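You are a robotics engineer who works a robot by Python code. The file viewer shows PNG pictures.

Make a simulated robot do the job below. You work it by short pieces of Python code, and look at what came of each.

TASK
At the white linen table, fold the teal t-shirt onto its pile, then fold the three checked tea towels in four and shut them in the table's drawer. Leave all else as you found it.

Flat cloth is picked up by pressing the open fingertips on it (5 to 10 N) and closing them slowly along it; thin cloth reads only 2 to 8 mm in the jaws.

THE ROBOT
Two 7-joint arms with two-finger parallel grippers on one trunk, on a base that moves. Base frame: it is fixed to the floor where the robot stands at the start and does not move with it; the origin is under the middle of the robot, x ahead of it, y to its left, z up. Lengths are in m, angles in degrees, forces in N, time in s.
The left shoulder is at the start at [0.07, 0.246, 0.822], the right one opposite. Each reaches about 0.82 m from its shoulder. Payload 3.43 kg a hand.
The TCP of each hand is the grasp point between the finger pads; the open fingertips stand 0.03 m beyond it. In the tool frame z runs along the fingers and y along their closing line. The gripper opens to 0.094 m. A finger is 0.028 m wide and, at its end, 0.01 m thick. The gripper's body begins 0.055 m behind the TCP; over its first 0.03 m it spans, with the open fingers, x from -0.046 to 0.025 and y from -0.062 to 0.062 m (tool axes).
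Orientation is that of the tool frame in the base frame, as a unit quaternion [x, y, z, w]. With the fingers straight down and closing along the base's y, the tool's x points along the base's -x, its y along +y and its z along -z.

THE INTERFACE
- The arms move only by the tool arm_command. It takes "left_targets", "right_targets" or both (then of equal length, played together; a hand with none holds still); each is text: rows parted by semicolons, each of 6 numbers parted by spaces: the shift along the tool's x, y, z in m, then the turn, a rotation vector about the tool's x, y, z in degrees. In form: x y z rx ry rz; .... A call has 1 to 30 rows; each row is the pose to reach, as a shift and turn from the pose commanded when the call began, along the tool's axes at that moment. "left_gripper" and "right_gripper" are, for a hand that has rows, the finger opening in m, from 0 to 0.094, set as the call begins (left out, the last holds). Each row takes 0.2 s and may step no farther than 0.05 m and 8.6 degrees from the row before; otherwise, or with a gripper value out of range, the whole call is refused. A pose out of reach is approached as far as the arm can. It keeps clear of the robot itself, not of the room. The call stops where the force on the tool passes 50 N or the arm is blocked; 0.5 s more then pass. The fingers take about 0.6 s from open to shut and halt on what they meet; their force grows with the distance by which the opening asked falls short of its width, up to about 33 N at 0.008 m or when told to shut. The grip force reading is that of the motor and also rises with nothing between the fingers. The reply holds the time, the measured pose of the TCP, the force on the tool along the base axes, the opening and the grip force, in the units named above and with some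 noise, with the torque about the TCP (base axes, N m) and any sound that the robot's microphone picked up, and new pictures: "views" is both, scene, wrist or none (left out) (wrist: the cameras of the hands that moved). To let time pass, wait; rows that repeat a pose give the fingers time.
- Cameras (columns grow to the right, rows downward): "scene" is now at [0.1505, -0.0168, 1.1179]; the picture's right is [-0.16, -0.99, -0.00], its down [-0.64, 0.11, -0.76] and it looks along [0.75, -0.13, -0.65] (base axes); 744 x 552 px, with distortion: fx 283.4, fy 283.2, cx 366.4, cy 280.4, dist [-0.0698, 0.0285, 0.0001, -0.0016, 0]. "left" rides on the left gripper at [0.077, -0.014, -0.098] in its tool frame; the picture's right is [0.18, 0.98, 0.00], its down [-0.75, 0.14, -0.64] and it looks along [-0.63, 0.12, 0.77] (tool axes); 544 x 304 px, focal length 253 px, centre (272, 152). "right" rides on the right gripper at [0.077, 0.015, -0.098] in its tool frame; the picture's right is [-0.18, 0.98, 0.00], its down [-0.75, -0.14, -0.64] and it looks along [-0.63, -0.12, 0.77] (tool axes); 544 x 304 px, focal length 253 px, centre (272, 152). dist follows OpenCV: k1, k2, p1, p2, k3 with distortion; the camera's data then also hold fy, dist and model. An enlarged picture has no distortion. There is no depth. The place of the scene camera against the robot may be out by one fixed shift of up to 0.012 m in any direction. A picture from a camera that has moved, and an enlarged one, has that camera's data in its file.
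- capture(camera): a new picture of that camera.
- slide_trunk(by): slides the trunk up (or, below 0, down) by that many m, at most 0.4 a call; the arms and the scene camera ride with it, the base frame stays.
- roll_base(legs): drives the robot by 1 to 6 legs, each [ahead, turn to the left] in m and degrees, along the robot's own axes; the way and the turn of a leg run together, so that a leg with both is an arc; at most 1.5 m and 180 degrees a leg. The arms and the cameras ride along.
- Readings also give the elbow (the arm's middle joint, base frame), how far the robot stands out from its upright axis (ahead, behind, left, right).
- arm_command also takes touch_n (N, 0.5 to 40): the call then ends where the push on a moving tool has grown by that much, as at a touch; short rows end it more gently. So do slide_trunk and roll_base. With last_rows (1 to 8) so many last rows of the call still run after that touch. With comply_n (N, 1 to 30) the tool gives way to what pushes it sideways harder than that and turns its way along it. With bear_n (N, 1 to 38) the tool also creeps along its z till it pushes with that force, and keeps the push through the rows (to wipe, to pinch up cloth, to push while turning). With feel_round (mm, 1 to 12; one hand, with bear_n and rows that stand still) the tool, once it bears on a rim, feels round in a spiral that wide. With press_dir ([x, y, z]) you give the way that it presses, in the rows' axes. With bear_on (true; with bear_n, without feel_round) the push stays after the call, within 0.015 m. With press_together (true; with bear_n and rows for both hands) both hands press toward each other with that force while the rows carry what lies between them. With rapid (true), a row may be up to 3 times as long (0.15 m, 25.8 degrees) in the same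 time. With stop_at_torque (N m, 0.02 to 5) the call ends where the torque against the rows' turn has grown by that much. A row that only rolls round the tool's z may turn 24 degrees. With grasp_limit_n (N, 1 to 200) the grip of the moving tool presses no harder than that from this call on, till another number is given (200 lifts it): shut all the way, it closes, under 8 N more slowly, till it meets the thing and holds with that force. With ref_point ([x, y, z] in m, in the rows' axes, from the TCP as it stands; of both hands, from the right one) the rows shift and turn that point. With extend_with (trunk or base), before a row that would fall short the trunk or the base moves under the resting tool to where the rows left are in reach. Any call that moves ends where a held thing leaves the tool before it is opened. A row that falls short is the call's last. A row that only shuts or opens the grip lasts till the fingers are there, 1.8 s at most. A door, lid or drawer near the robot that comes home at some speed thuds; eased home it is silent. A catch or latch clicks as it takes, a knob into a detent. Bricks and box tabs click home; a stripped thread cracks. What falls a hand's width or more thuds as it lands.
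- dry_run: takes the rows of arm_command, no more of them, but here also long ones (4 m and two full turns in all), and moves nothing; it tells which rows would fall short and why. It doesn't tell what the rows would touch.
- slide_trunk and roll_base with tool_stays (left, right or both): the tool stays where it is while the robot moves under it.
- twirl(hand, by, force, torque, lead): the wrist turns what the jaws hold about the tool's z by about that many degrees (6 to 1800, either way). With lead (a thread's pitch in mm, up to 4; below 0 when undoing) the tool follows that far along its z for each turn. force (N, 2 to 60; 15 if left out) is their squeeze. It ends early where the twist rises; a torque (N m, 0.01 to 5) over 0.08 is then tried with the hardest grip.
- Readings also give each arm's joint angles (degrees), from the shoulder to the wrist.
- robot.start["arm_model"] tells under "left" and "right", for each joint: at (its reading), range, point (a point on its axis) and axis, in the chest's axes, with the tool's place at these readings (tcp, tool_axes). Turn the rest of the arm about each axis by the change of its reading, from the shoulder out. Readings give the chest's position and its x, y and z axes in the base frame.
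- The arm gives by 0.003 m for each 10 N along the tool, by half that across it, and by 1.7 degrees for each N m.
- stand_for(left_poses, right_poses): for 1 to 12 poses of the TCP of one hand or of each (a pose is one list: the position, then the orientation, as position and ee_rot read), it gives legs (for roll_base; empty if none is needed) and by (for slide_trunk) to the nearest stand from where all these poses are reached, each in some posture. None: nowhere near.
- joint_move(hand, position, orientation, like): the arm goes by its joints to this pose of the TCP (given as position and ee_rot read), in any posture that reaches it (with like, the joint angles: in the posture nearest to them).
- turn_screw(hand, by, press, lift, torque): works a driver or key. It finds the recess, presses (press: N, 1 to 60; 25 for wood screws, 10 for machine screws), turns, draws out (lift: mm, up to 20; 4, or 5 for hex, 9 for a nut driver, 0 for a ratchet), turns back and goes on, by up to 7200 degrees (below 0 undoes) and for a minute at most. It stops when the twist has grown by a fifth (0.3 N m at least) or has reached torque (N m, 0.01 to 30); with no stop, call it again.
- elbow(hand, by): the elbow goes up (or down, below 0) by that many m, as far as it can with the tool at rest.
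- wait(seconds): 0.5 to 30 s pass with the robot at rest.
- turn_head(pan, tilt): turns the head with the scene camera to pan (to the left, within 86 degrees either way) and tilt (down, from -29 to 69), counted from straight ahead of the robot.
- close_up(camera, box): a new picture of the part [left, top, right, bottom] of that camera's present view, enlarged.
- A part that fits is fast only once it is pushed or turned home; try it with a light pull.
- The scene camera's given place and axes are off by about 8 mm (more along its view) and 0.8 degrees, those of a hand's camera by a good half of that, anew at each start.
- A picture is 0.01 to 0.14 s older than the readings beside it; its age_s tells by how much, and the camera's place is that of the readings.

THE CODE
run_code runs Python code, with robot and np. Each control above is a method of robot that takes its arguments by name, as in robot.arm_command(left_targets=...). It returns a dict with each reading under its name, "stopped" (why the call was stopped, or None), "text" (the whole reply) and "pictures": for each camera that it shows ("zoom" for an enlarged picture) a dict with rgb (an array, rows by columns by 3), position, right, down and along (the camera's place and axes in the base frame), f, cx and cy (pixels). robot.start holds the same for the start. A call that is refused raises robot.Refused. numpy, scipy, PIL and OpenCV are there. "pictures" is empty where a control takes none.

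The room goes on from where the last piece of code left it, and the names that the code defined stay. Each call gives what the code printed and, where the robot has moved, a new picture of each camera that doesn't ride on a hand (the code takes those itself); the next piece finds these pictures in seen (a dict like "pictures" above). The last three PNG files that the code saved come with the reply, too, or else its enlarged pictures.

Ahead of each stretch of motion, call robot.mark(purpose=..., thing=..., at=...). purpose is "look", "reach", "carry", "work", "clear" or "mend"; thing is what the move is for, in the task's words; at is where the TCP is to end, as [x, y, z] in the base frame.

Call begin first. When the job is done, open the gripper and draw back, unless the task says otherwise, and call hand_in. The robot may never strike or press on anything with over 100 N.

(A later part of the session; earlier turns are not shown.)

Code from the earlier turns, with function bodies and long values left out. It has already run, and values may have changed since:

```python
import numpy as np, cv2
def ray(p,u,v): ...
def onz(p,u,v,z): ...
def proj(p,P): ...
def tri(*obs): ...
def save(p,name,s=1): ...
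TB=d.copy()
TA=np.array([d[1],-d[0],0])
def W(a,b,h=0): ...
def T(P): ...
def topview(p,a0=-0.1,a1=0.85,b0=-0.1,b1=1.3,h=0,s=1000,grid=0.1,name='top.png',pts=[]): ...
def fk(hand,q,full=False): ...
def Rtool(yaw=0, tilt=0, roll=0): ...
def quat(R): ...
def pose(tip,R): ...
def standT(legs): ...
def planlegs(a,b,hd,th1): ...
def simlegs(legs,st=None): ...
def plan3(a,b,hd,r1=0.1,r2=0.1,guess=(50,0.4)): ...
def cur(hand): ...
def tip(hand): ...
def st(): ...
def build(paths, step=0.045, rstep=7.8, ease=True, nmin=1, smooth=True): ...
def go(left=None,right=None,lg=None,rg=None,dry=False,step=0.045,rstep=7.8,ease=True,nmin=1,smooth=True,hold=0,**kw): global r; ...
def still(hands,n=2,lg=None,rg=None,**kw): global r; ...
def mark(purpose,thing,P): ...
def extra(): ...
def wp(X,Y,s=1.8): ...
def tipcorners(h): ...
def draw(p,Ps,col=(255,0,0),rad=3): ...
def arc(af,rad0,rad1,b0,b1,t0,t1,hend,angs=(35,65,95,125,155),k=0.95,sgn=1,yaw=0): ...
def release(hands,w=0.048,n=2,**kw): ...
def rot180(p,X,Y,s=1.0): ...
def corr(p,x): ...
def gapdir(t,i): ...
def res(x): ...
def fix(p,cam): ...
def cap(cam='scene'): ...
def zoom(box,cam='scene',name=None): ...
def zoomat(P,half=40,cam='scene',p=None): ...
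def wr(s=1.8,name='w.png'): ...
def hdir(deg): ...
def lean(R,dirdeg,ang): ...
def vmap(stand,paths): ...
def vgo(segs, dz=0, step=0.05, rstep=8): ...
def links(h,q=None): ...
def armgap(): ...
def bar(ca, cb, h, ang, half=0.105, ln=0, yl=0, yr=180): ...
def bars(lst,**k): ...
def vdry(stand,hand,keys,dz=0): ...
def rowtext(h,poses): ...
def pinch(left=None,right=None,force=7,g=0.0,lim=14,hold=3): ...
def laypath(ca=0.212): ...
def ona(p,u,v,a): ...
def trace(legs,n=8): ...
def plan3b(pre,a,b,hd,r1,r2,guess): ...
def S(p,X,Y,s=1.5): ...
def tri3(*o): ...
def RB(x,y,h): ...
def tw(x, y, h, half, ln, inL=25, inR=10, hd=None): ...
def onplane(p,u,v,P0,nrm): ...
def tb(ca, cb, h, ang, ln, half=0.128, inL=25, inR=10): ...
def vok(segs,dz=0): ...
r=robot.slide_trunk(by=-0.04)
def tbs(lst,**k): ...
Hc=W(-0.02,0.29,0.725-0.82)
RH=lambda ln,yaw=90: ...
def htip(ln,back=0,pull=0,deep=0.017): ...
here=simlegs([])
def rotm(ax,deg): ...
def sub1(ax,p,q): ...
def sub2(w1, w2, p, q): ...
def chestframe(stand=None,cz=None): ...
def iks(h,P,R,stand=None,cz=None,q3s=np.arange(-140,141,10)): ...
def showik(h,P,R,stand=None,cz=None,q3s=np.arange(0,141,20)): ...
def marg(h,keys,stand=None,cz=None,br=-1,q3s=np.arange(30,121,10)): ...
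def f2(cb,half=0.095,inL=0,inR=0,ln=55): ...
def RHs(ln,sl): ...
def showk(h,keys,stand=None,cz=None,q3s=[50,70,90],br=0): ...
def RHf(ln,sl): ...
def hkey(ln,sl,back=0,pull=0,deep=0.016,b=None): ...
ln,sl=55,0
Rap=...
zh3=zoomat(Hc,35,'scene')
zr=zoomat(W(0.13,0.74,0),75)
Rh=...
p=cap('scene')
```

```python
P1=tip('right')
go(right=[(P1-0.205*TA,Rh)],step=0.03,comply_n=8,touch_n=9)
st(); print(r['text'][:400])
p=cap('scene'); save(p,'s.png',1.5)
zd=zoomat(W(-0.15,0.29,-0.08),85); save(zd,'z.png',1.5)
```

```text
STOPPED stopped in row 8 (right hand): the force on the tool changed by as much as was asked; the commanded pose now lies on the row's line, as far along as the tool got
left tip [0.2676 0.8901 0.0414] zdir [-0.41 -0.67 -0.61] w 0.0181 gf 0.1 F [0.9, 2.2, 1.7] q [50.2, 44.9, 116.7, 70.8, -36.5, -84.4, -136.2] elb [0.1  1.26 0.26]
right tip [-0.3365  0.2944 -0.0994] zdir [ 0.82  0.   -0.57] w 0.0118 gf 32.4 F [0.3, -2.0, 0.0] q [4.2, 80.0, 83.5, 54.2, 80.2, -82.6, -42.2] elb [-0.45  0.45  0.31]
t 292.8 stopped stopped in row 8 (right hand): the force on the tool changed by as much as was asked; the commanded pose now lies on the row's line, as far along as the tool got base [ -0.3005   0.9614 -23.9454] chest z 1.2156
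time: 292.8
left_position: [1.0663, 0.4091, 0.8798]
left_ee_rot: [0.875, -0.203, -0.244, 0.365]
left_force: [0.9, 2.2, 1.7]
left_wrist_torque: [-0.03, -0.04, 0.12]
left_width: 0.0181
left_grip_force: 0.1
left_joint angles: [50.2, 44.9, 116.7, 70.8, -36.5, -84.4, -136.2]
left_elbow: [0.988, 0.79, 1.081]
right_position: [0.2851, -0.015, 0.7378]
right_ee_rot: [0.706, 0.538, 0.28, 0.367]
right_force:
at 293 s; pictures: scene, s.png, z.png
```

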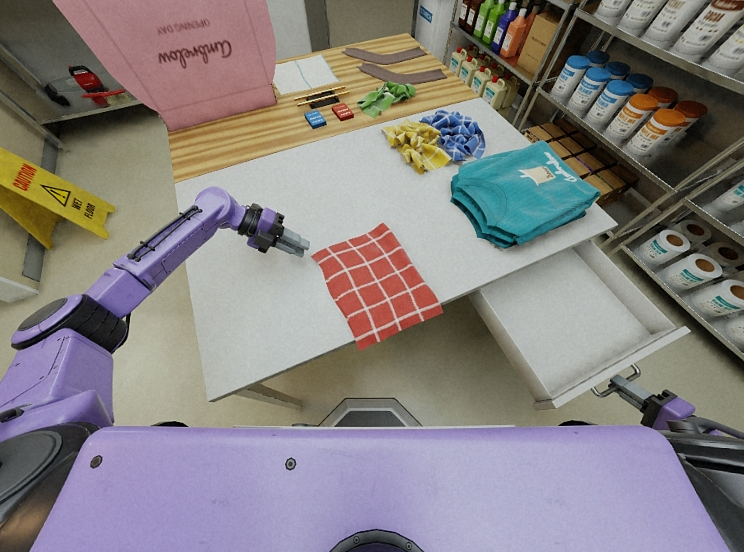

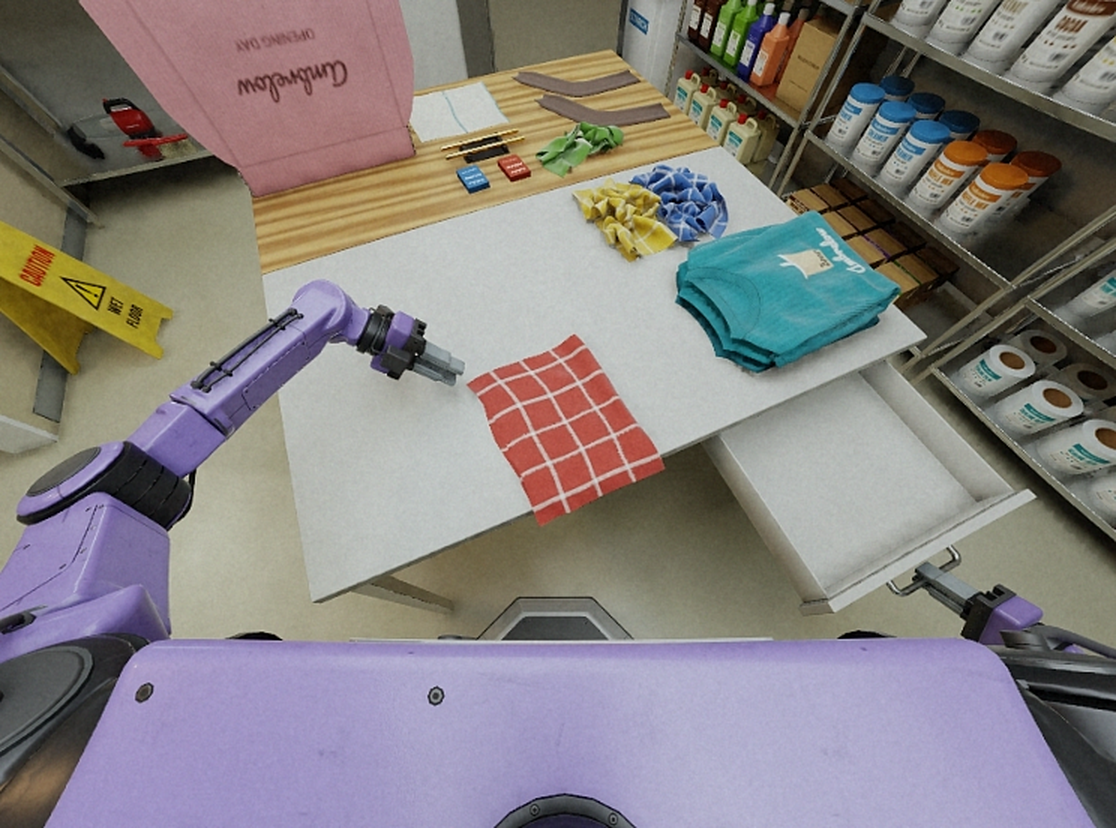

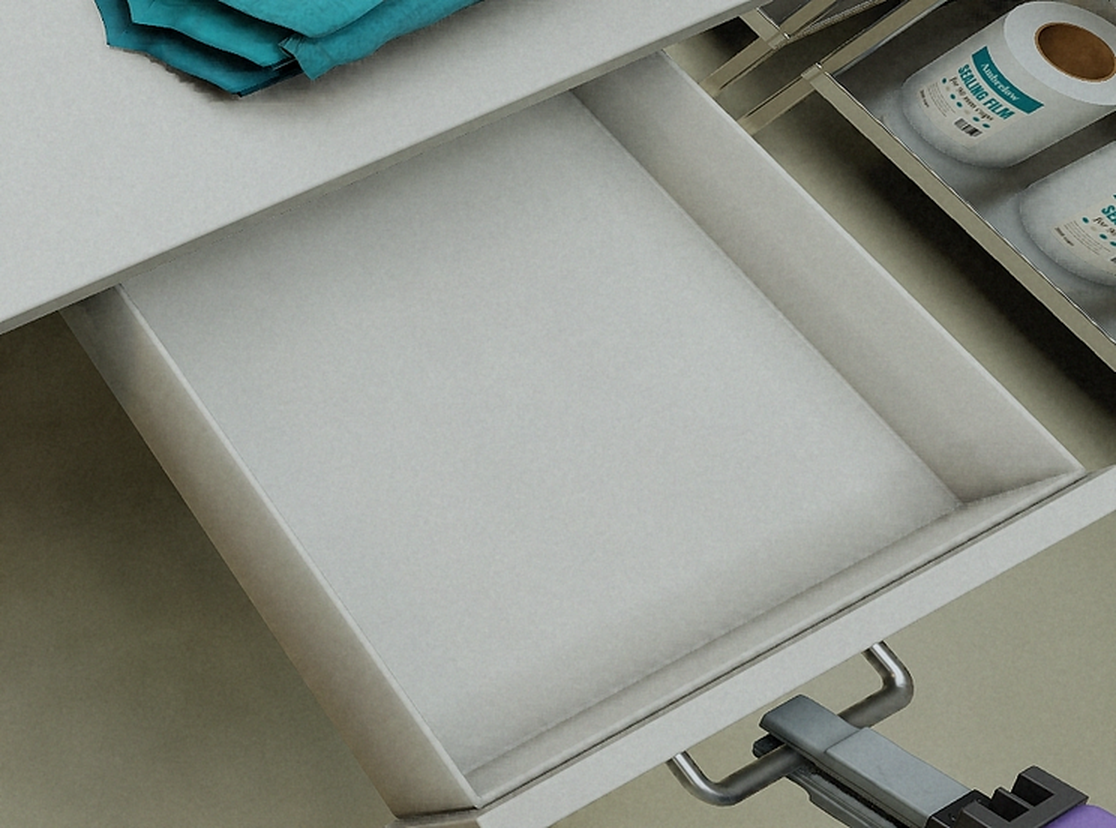

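```python
for a_ in (-0.295,-0.288):
    print(a_,ona(*S(zd,960,503),a_),ona(*S(zd,1078,470),a_),ona(*S(zd,476,803),a_))
print('front top outer L',ona(*S(zd,484,825),-0.3135))
for X,Y in ((570,90),(960,503),(470,772)): print('floor',T(onz(*S(zd,X,Y),0.82-0.112)))
for X,Y in ((662,52),(1078,470),(120,287),(476,803)): print('rim',T(onz(*S(zd,X,Y),0.82-0.04)))
```

```text
-0.295 [-0.295   0.0555 -0.1399] [-0.295   0.0675 -0.0593] [-0.295   0.487  -0.0647]
-0.288 [-0.288   0.1023 -0.0967] [-0.288   0.1136 -0.0206] [-0.288   0.51   -0.0256]
front top outer L [-0.3135  0.4631 -0.1111]
floor [ 0.0307  0.0822 -0.112 ]
floor [-0.2905  0.0857 -0.112 ]
floor [-0.29    0.4512 -0.112 ]
rim [ 0.0104  0.086  -0.04  ]
rim [-0.2915  0.0905 -0.04  ]
rim [ 0.012   0.4984 -0.04  ]
rim [-0.2906  0.5015 -0.04  ]
at 293 s; pictures: none, as the robot has not moved
```

```python
Rh=cur('right')[1]; Ph=tip('right')
Rw=[(Ph-0.03*Rh[:,2],Rh),(Ph-0.05*Rh[:,2]+np.array([0,0,0.09])+0.03*TB,RHf(45,5))]
d=go(right=Rw,dry=True)
S2=simlegs([[-0.09,0]]); print(S2)
def g2(a,h,ln,cb=0.7475,half=0.0905,inL=20,inR=-20,db=0): return tb(a,cb+db,h,90,ln,half=half,inL=inL,inR=inR)
pre=g2(-0.05,-0.004,70,db=0.019); gr=g2(0.002,-0.004,70)
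sh=np.array([-0.09*np.cos(np.radians(-24)),-0.09*np.sin(np.radians(-24)),0])
Lret=[(W(0.16,0.93,0.085),lean(Rtool(-165),-100,35)),(W(0.10,0.92,0.08),lean(Rtool(-140),-80,22)),(W(0.01,0.89,0.07),lean(Rtool(-115),-35,30)),(W(-0.04,0.865,0.035),g2(0,0,52)[0][1]),pre[0]]
Rret=[(W(-0.33,0.38,0.06),lean(Rtool(-45),20,25)),(W(-0.2,0.47,0.07),lean(Rtool(0),0,8)),(W(-0.1,0.58,0.06),lean(Rtool(50),-50,15)),(W(-0.06,0.66,0.03),g2(0,0,45)[1][1]),pre[1]]
showk('right',Rret,S2,q3s=[60,90,120],br=-1); showk('left',Lret,S2,q3s=[60,90,120],br=-1)
Zk=[gr,g2(0.002,0.001,70),g2(0.0,0.12,40),g2(-0.02,0.255,12),g2(0.06,0.24,10),g2(0.11,0.21,12),g2(0.18,0.115,15),g2(0.1,0.09,35),g2(0.0,0.012,62)]
print(vok([(here,[(tip('left'),cur('left')[1])]*2,Rw),(S2,Lret+[k[0] for k in Zk],Rret+[k[1] for k in Zk])]))
```

```text
5 rows: every row is in reach
[ -0.3827   0.9979 -23.9454]
[-0.33  0.38  0.06] [60, 108, -59, -82, 20] | [90, 108, -33, -47, -6]
[-0.2   0.47  0.07] [60, 125, -80, -81, 24] | [90, 125, -79, -73, 23] | [120, 125, -78, -66, 21]
[-0.1   0.58  0.06] [60, 130, -96, -83, 18] | [90, 130, -96, -92, 17] | [120, 130, -97, -102, 15]
[-0.06  0.66  0.03] [60, 134, -154, -93, 28] | [90, 134, -160, -91, 12] | [120, 134, -167, -88, -3]
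[-0.05  0.68 -0.  ] [60, 119, 168, -99, 52] | [90, 119, 153, -84, 35]
[0.16 0.93 0.08] [60, 103, -52, -44, -101] | [90, 103, -63, -57, -92] | [120, 103, -70, -71, -86]
[0.1  0.92 0.08] [60, 119, -87, -53, -32] | [90, 119, -89, -70, -32] | [120, 119, -91, -86, -32]
[0.01 0.89 0.07] [60, 133, -115, -85, 47] | [90, 133, -118, -104, 34] | [120, 133, -128, -117, 17]
[-0.04  0.87  0.04] [60, 125, -132, -132, 91] | [90, 125, -170, -117, 50]
[-0.05  0.86 -0.  ] [60, 107, -154, -142, 87] | [90, 107, 156, -109, 47]
OK
at 293 s; pictures: scene
```

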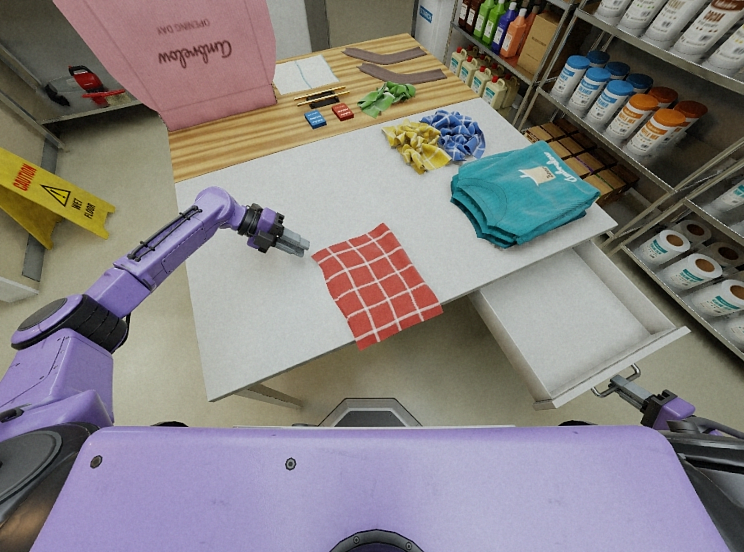

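```python
def best(h,P,R,stand=None,cz=None,q3s=np.arange(-20,141,10)):
    s=[(min(mg,164+q[4]) ,q) for q,mg,el in iks(h,P,R,stand,cz,q3s) if q[5]<0 and q[4]<60 and q[0]>-20]
    if not s: return None
    m,q=max(s,key=lambda v:v[0]); return int(m),[int(v) for v in q]
for cz in (1.215,1.1,1.0):
  for ln in (55,65):
    for sl in (0,20,35):
        k=g2(-0.02,-0.004,ln,inL=sl,inR=-sl)
        print(cz,ln,sl,best('left',*k[0],S2,cz),best('right',*k[1],S2,cz))
```

```text
1.215 55 0 (18, [65, -1, 60, 100, -100, -145, 106]) (3, [159, 142, -20, 122, -160, -39, -61])
1.215 55 20 (28, [72, 5, 50, 113, -129, -123, 97]) (17, [99, 12, 20, 122, -146, -95, 81])
1.215 55 35 (14, [89, -8, 30, 117, -137, -109, 117]) (27, [91, 11, 30, 116, -124, -113, 81])
1.215 65 0 (11, [68, -10, 50, 94, -89, -152, 121]) (2, [98, -20, -10, 119, -155, -106, 133])
1.215 65 20 (27, [64, 4, 50, 107, -132, -136, 100]) (17, [97, -5, 10, 118, -137, -108, 108])
1.215 65 35 (15, [82, -7, 30, 113, -135, -124, 116]) (30, [84, 12, 30, 113, -127, -125, 92])
1.1 55 0 (15, [96, -7, 60, 115, -73, -137, 112]) (4, [16, 73, 130, 139, -158, -51, -15])
1.1 55 20 (14, [109, -7, 50, 129, -102, -113, 110]) (4, [126, 10, 20, 139, -139, -86, 79])
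1.1 55 35 (8, [115, -8, 40, 135, -124, -104, 117]) (10, [118, 6, 30, 133, -112, -105, 81])
1.1 65 0 (2, [20, 5, 100, 111, -161, -156, 57]) (5, [153, 140, -10, 138, -157, -41, -61])
1.1 65 20 (17, [95, -5, 50, 125, -98, -140, 118]) (5, [116, 16, 20, 138, -143, -104, 87])
1.1 65 35 (11, [102, -5, 40, 132, -121, -126, 116]) (11, [109, 10, 30, 132, -114, -123, 94])
1.0 55 0 (18, [114, -4, 70, 121, -60, -134, 107]) None
1.0 55 20 (6, [137, -5, 60, 137, -90, -93, 100]) None
1.0 55 35 None (0, [132, 22, 40, 143, -104, -104, 64])
1.0 65 0 None None
1.0 65 20 (8, [124, -6, 60, 135, -86, -122, 110]) None
1.0 65 35 None None
at 293 s; pictures: none, as the robot has not moved
```

```python
mark('clear',"table's drawer handle",Rw[-1][0])
release(['right'],0.034,2)
go(right=Rw,step=0.04)
mark('reach','red checked tea towel',W(0.0,0.657,0))
r=robot.roll_base(legs=[[-0.09,0]])
st()
def g2(a,h,ln,cb=0.7465,half=0.0915,inL=20,inR=-30,db=0): return tb(a,cb+db,h,90,ln,half=half,inL=inL,inR=inR)
pre=g2(-0.045,-0.003,66,db=0.022); gr=g2(0.001,-0.004,66)
Lret=[(W(0.14,0.93,0.075),lean(Rtool(-165),-100,35)),(W(0.08,0.92,0.08),lean(Rtool(-140),-80,22)),(W(0.01,0.89,0.07),lean(Rtool(-115),-35,30)),(W(-0.035,0.868,0.035),g2(0,0,52)[0][1]),pre[0]]
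Rret=[(W(-0.33,0.40,0.06),lean(Rtool(-45),20,25)),(W(-0.2,0.48,0.07),lean(Rtool(0),0,8)),(W(-0.09,0.59,0.06),lean(Rtool(45),-60,20)),(W(-0.05,0.665,0.03),g2(0,0,48)[1][1]),pre[1]]
d=go(left=Lret,right=Rret,dry=True)
```

```text
left tip [0.1858 0.9305 0.0407] zdir [-0.41 -0.68 -0.61] w 0.0181 gf 0.1 F [0.3, 2.5, 1.3] q [50.2, 44.9, 116.6, 70.6, -36.5, -84.4, -136.2] elb [0.02 1.29 0.26]
right tip [-0.4608  0.3643  0.0214] zdir [ 0.71  0.08 -0.7 ] w 0.0336 gf 0.1 F [-0.2, -1.0, 0.3] q [2.3, 109.4, 84.5, 84.5, 66.7, -75.2, -42.9] elb [-0.54  0.49  0.46]
t 297.6 stopped None base [ -0.3819   1.0022 -23.9454] chest z 1.2159
28 rows: every row is in reach
at 298 s; pictures: scene
```

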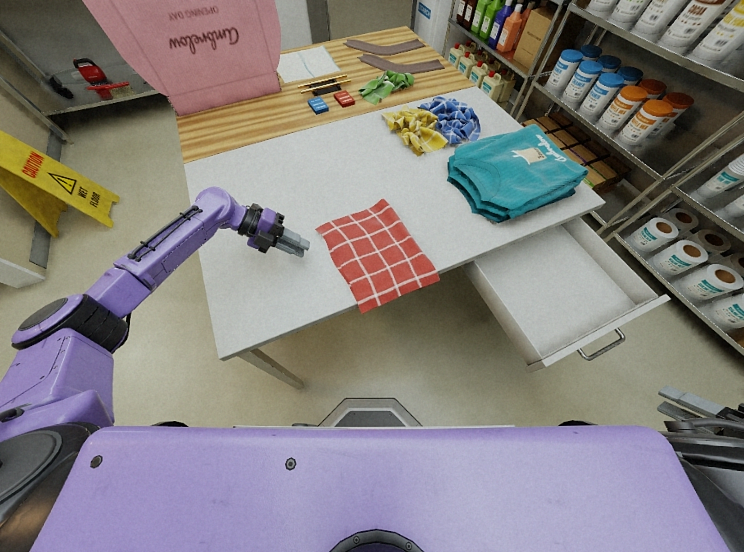

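```python
zr2=zoomat(W(0.13,0.75,0),70)
go(left=Lret,right=Rret,lg=0.045,rg=0.045,grasp_limit_n=14)
st(); print(armgap()); wr()
topview(zr2,-0.08,0.35,0.55,0.95,h=0.004,s=2000,grid=0.05)
```

```text
left tip [-0.0456  0.8571 -0.0034] zdir [ 0.86 -0.34 -0.38] w 0.0449 gf 0.1 F [2.8, 1.0, -0.9] q [46.2, 15.1, 61.7, 109.9, -154.7, -137.4, 84.1] elb [-0.02  1.16  0.19]
right tip [-0.0461  0.6739 -0.0047] zdir [ 0.79 -0.5  -0.36] w 0.0447 gf 0.1 F [0.4, -0.8, 0.0] q [69.7, 32.0, 43.8, 117.9, -153.8, -124.4, 74.6] elb [-0.26  0.53  0.29]
t 307.1 stopped None base [ -0.3819   1.0022 -24.0454] chest z 1.2157
0.03328737075787917
at 307 s; pictures: scene, w.png, top.png
```

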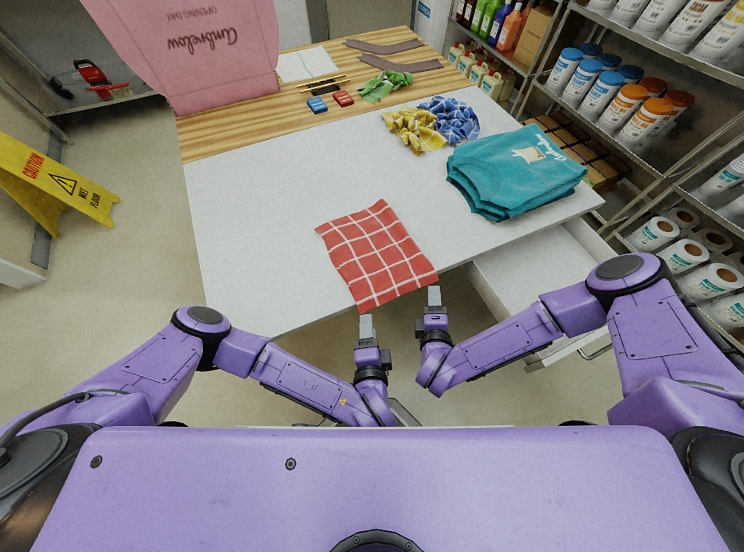

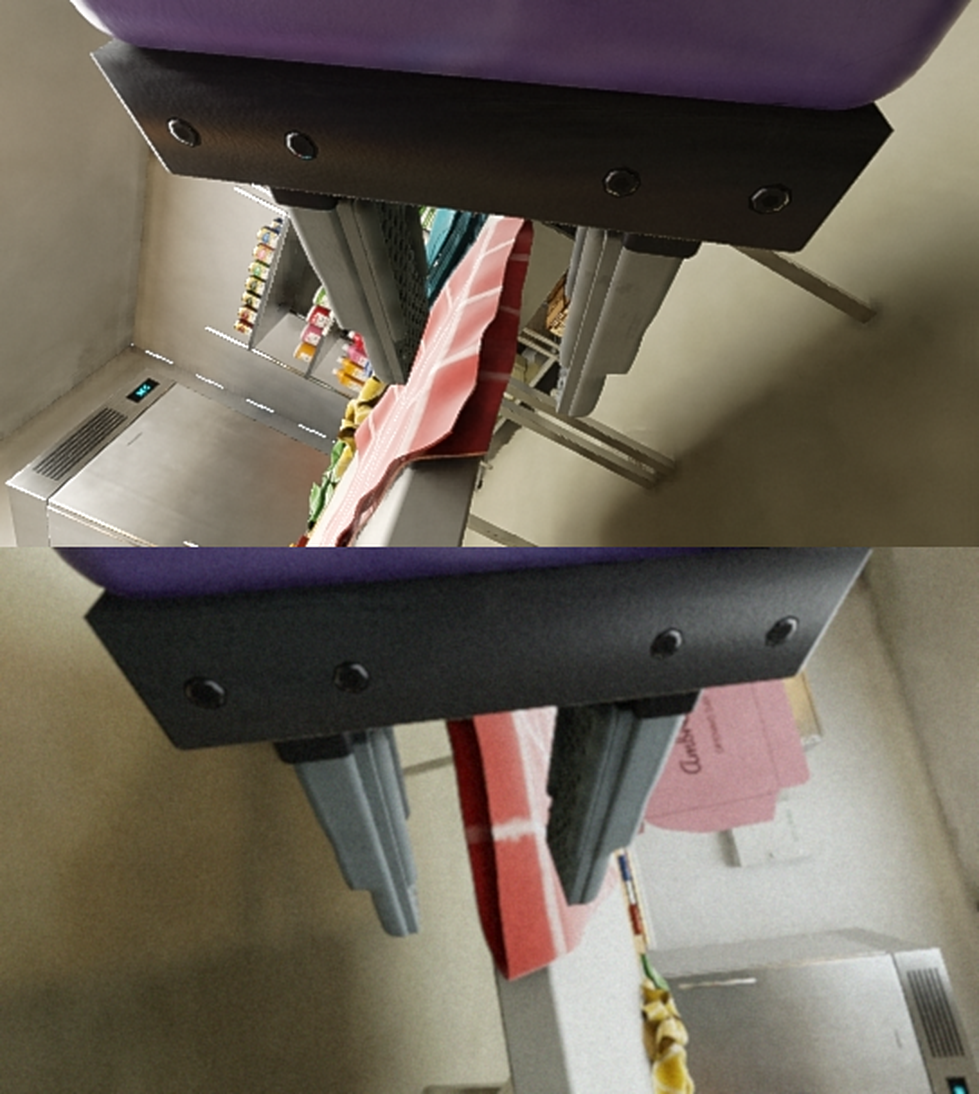

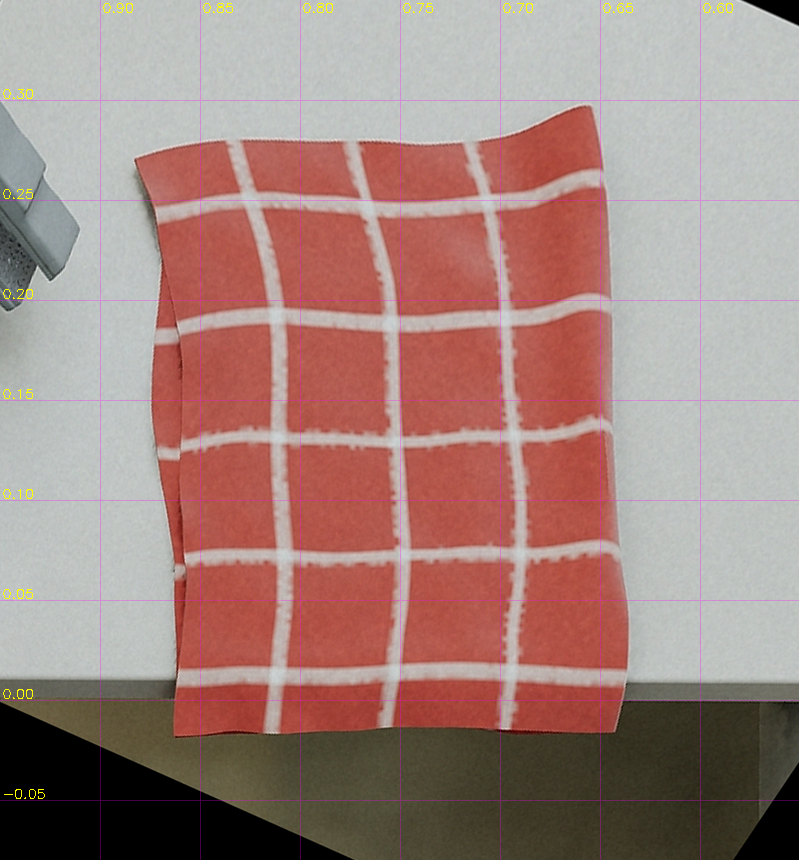

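```python
def onb(p,u,v,b):
    o,d=ray(p,u,v); t=(b-T(o)[1])/(d@TB); return T(o+t*d)
for X,Y in ((452,431),(487,453),(414,459)): print('L',onb(*wp(X,Y),0.863))
for X,Y in ((509,978),(553,962)): print('R',onb(*wp(X,Y),0.642))
print('R stripe',onb(*wp(467,835),0.695),onb(*wp(494,830),0.697))
print('L stripe',onb(*wp(505,381),0.815),onb(*wp(477,360),0.815))
```

```text
L [-0.0164  0.863  -0.0056]
L [-0.0143  0.863  -0.0204]
L [ 0.0059  0.863  -0.0004]
R [-0.041   0.642  -0.0043]
R [-0.0204  0.642   0.0066]
R stripe [-0.0162  0.695  -0.02  ] [-0.0001  0.697  -0.0131]
L stripe [-0.0049  0.815  -0.0253] [-0.0083  0.815  -0.0092]
at 307 s; pictures: none, as the robot has not moved
```

```python
def low(a,h,w,ln=66,**k): return g2(a+w/2*np.cos(np.radians(ln)),h+w/2*np.sin(np.radians(ln)),ln,**k)
def go2(ks,**kw): return go(left=[k[0] for k in ks],right=[k[1] for k in ks],**kw)
def okay(d): return 'every row' in d['text']
ks=[low(-0.03,-0.034,0.056,db=0.01),low(0.0,-0.033,0.056),low(0.0,-0.008,0.056)]
if okay(go2(ks+[g2(0.001,0.002,66)],dry=True)):
    mark('reach','red checked tea towel',g2(0.001,0.002,66)[1][0])
    go2(ks,lg=0.056,rg=0.056,step=0.018)
    go2([g2(0.001,0.002,66)],lg=0,rg=0,nmin=3,hold=3,ease=False,grasp_limit_n=14)
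    st(); wr()
```

```text
4 rows: every row is in reach
left tip [0.0008 0.8378 0.0019] zdir [ 0.86 -0.34 -0.39] w 0.016 gf 0.0 F [3.3, 0.8, -1.3] q [61.6, 10.8, 54.8, 108.1, -142.6, -131.5, 90.1] elb [0.02 1.12 0.24]
right tip [0.0009 0.655  0.002 ] zdir [ 0.79 -0.5  -0.35] w 0.0155 gf 0.6 F [0.6, -1.0, 0.4] q [83.0, 22.1, 34.9, 113.5, -145.2, -115.9, 79.7] elb [-0.21  0.55  0.34]
t 311.1 stopped None base [ -0.3819   1.0022 -24.0454] chest z 1.2156
at 312 s; pictures: scene, w.png
```

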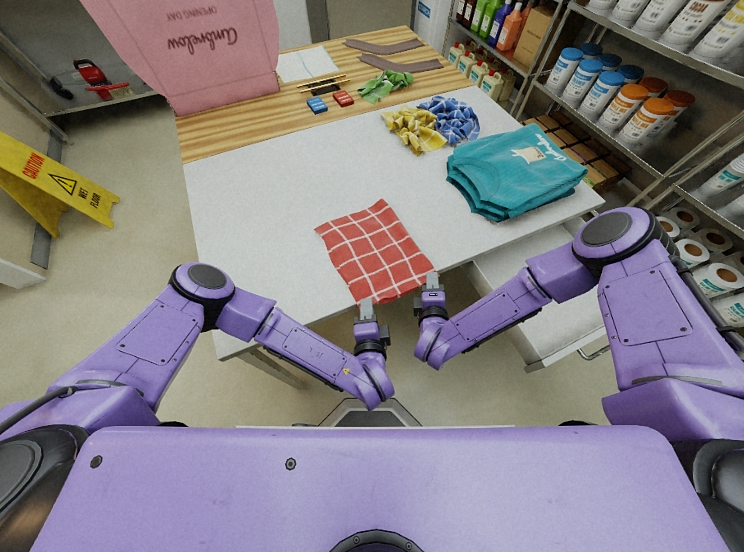

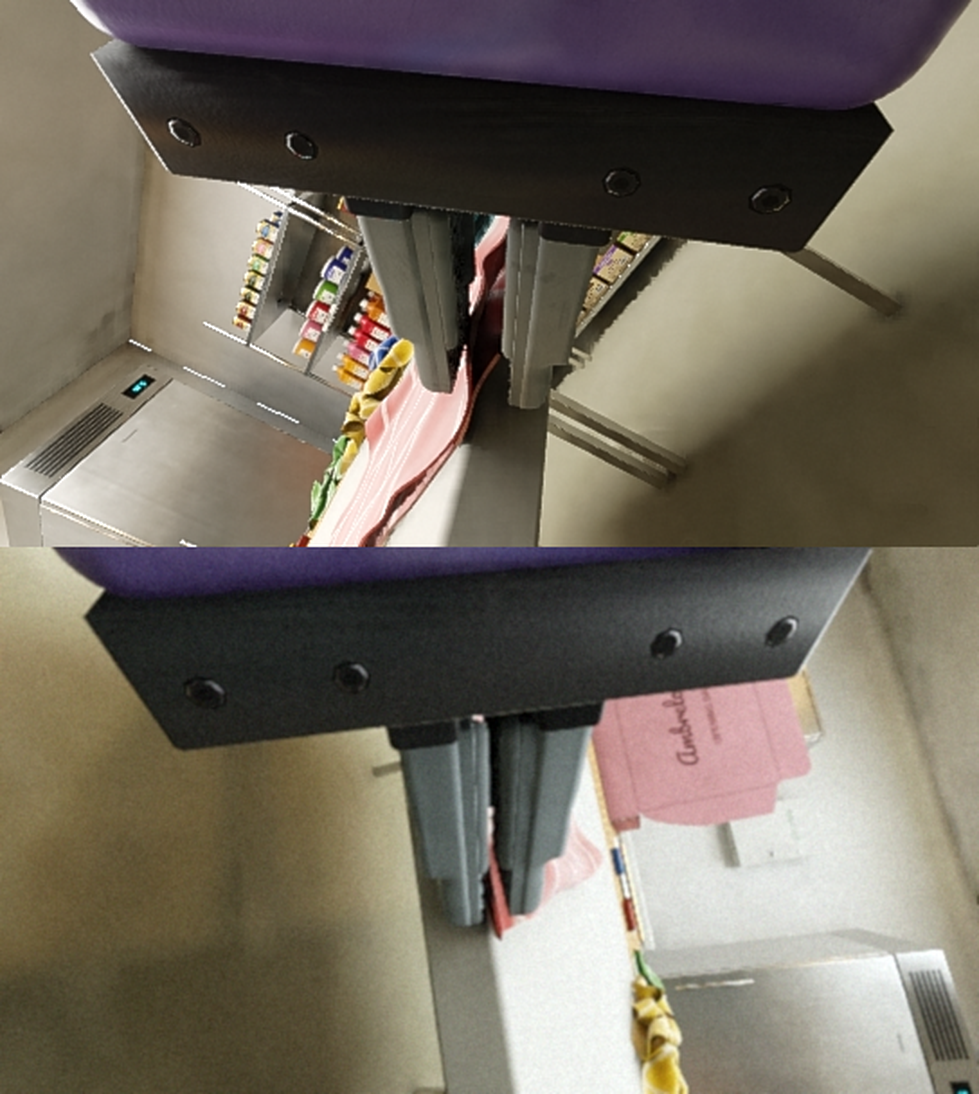

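```python
r=robot.wait(seconds=0.5); st(); wr()
z=zoomat(W(0.03,0.75,0),40); save(z,'z.png',1.3)
```

```text
left tip [0.0011 0.8383 0.0021] zdir [ 0.85 -0.35 -0.39] w 0.0124 gf 12.1 F [3.1, 0.9, -0.9] q [61.8, 10.9, 54.7, 108.2, -142.7, -131.2, 90.1] elb [0.02 1.13 0.24]
right tip [0.001  0.6551 0.0041] zdir [ 0.79 -0.5  -0.35] w 0.0032 gf 14.7 F [0.2, -1.4, 5.3] q [83.1, 22.3, 35.0, 113.7, -145.3, -116.2, 79.9] elb [-0.21  0.55  0.34]
t 312.1 stopped None base [ -0.3819   1.0022 -24.0454] chest z 1.2157
at 312 s; pictures: scene, w.png, z.png
```

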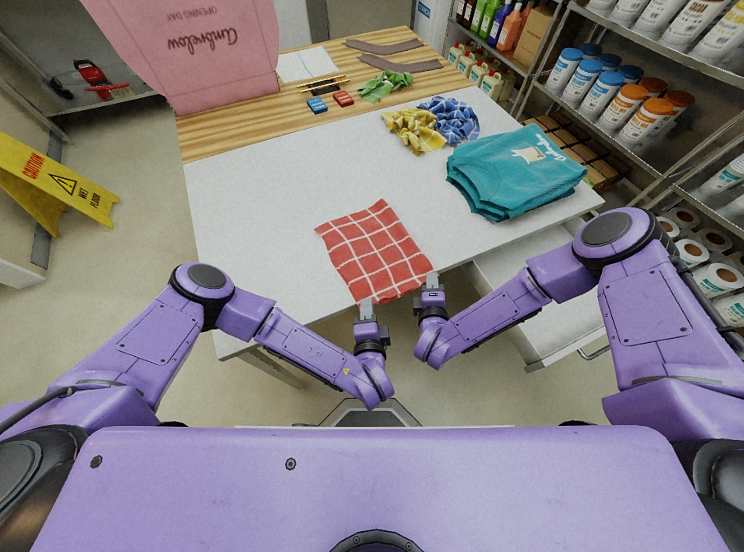

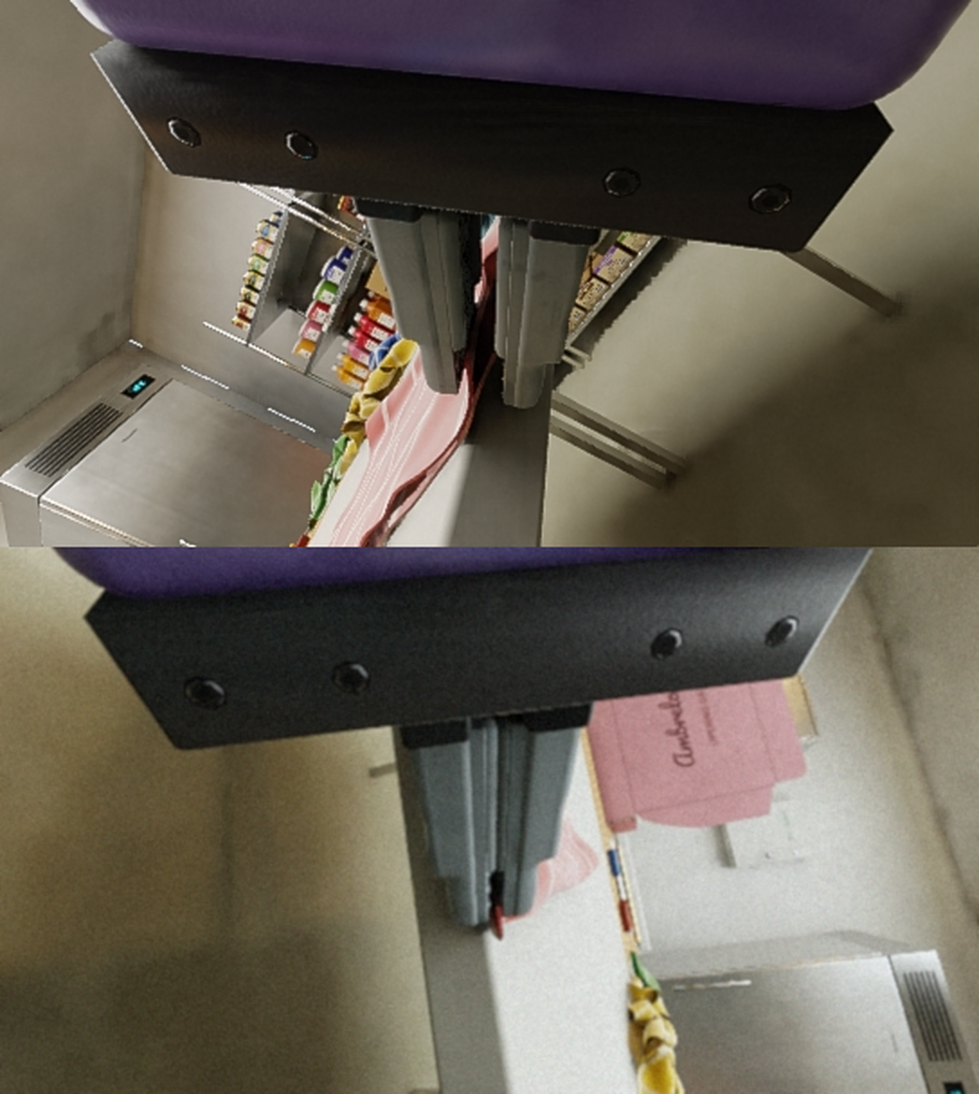

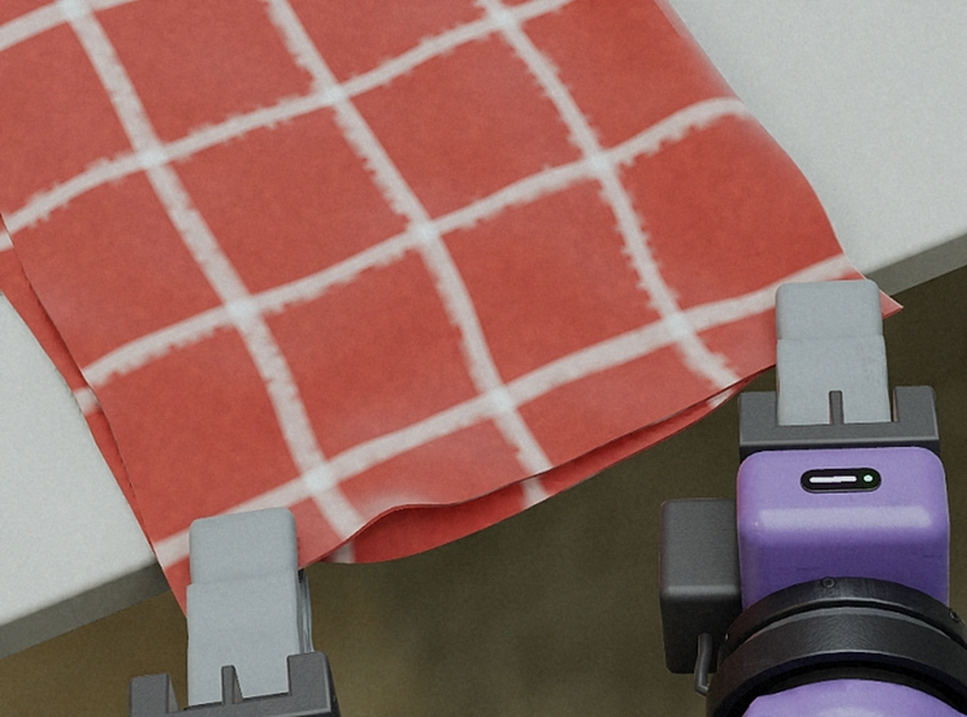

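```python
z=zoomat(tip('left'),40,'left'); save(z['rgb'][::-1,::-1],'z.png',2)
d=robot.capture(camera='left'); print(d['text'][:600])
```

```text
taken
at 312 s; pictures: z.png
```

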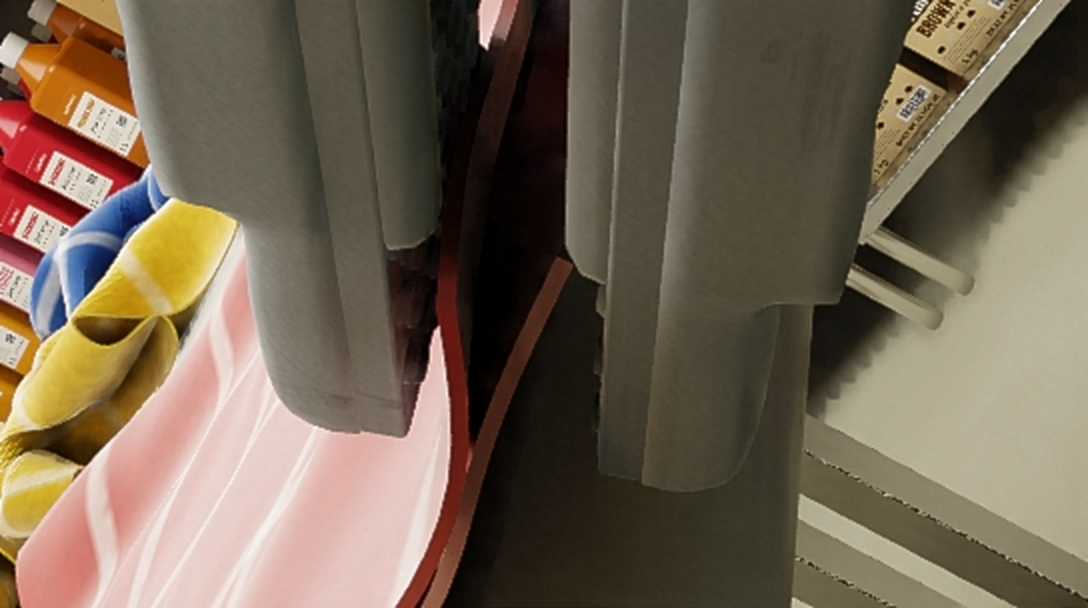

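```python
r=robot.wait(seconds=0.5); st(); print(r['left_wrist_torque'],r['right_wrist_torque'])
z=zoomat(tip('left'),40,'left'); save(z['rgb'][::-1,::-1],'z.png',2)
```

```text
left tip [0.0012 0.8385 0.0022] zdir [ 0.85 -0.35 -0.39] w 0.0124 gf 11.7 F [3.1, 0.9, -1.3] q [61.8, 10.9, 54.7, 108.3, -142.7, -131.2, 90.1] elb [0.02 1.13 0.24]
right tip [0.001  0.6551 0.004 ] zdir [ 0.79 -0.5  -0.35] w 0.0029 gf 14.8 F [0.2, -1.5, 5.2] q [83.1, 22.3, 35.0, 113.6, -145.4, -116.2, 80.0] elb [-0.21  0.55  0.34]
t 312.6 stopped None base [ -0.3819   1.0022 -24.0454] chest z 1.2156
[-0.15, 0.04, -0.31] [-0.14, -0.15, 0.12]
at 313 s; pictures: scene, z.png
```

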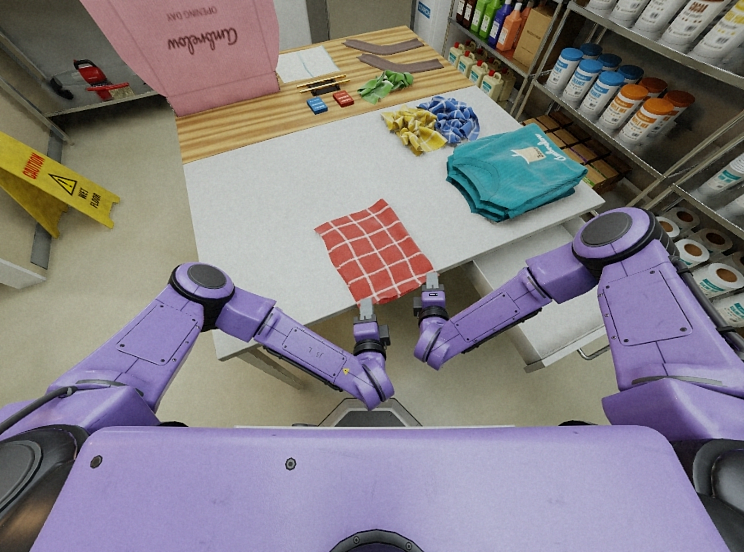

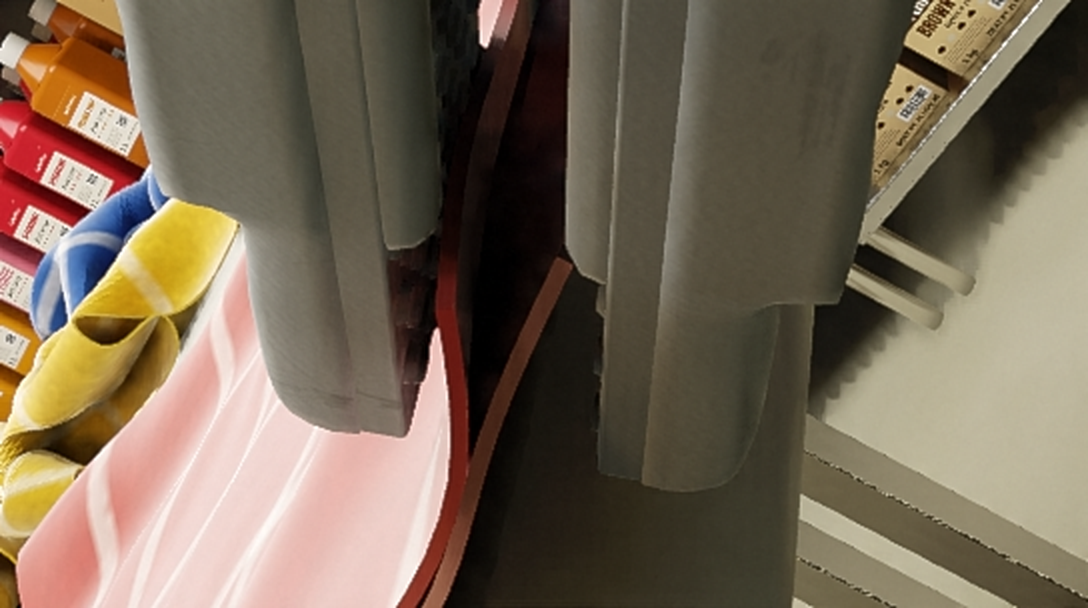

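```python
still(['left'],n=3,lg=0,grasp_limit_n=30); st()
z=zoomat(tip('left'),40,'left'); save(z['rgb'][::-1,::-1],'z.png',2)
z=zoomat(W(0.0,0.82,0),20); save(z,'z2.png',1.3)
```

```text
left tip [0.0013 0.8382 0.0025] zdir [ 0.86 -0.35 -0.39] w 0.0095 gf 32.0 F [3.0, 0.6, -0.5] q [61.9, 10.9, 54.7, 108.3, -142.7, -131.2, 90.1] elb [0.02 1.12 0.24]
right tip [0.001  0.6552 0.0041] zdir [ 0.79 -0.5  -0.35] w 0.0029 gf 14.9 F [0.3, -1.3, 5.0] q [83.1, 22.3, 35.0, 113.6, -145.4, -116.2, 80.0] elb [-0.21  0.55  0.34]
t 313.5 stopped None base [ -0.3819   1.0022 -24.0454] chest z 1.2156
at 313 s; pictures: scene, z.png, z2.png
```

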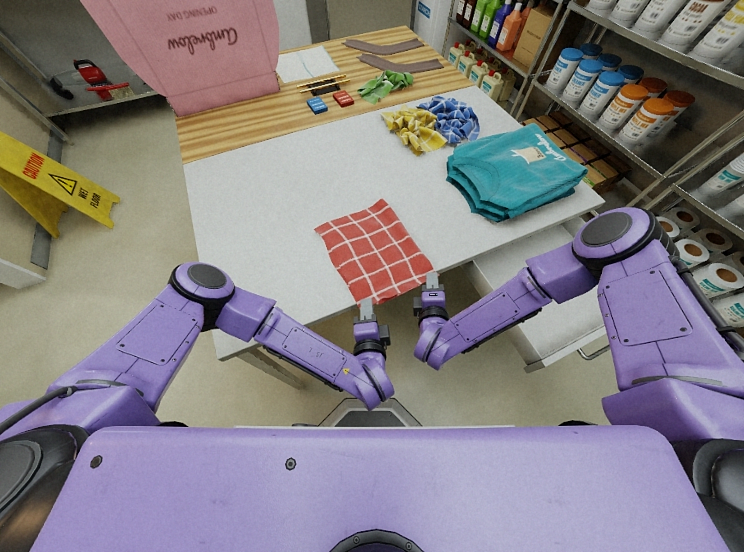

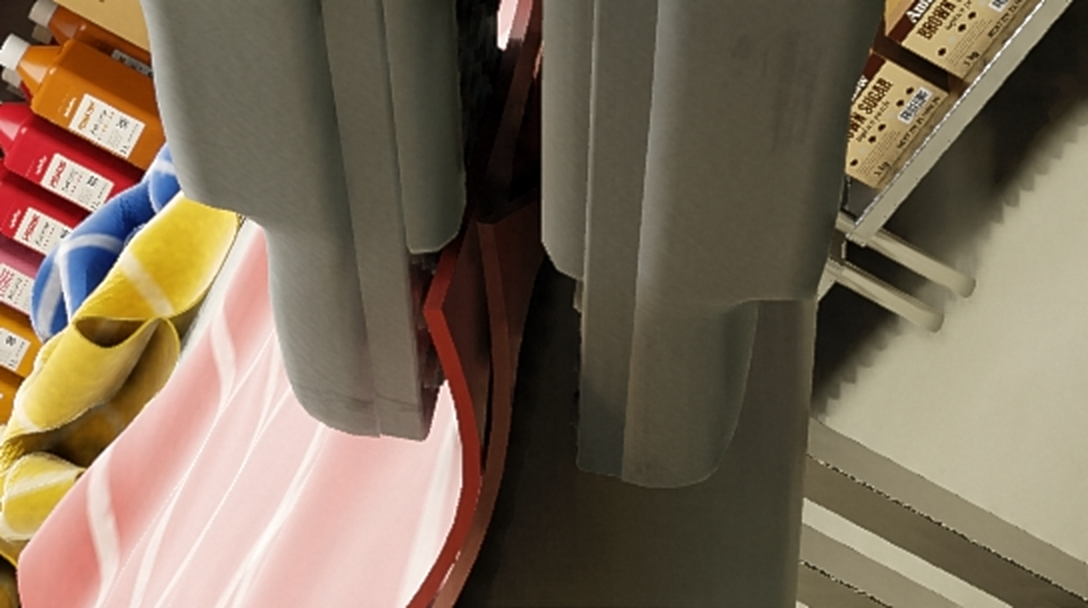

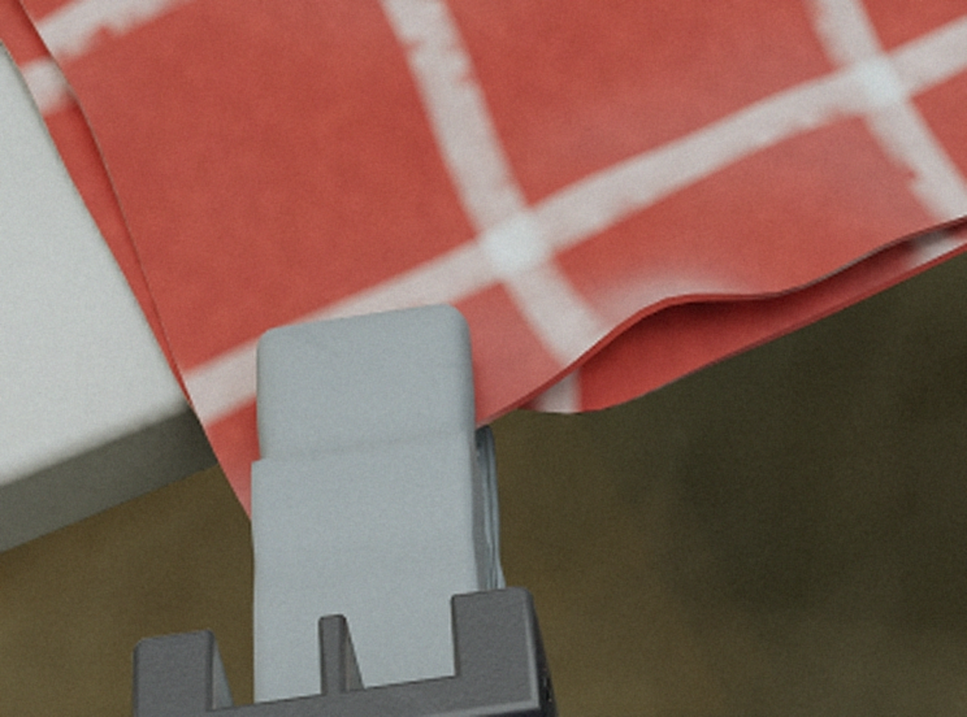

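```python
ks=[g2(-0.004,0.02,62),g2(-0.012,0.12,42),g2(-0.04,0.23,20),g2(-0.04,0.277,10),g2(-0.012,0.253,8),g2(0.05,0.242,8),g2(0.11,0.205,10),g2(0.188,0.098,16)]
if okay(go2(ks,dry=True)):
    mark('work','red checked tea towel',ks[-1][1][0])
    go2(ks,step=0.03,grasp_limit_n=20)
    st(); print(armgap()); wr()
    z=zoomat(W(0.07,0.75,0),55); save(z,'z.png',1.3)
```

```text
16 rows: every row is in reach
left tip [0.1869 0.8386 0.098 ] zdir [ 0.26 -0.34 -0.9 ] w 0.0113 gf 22.1 F [1.4, 0.4, 0.1] q [58.3, 36.1, 112.9, 100.0, -101.4, -88.1, 15.4] elb [0.04 1.24 0.27]
right tip [0.1883 0.6547 0.0955] zdir [ 0.24 -0.5  -0.83] w 0.0027 gf 20.3 F [0.4, 0.2, 0.3] q [98.2, 3.2, 56.1, 65.6, -78.3, -84.5, -16.5] elb [-0.15  0.64  0.42]
t 319.2 stopped None base [ -0.3819   1.0022 -24.0454] chest z 1.2156
0.03292663522969884
at 319 s; pictures: scene, w.png, z.png
```

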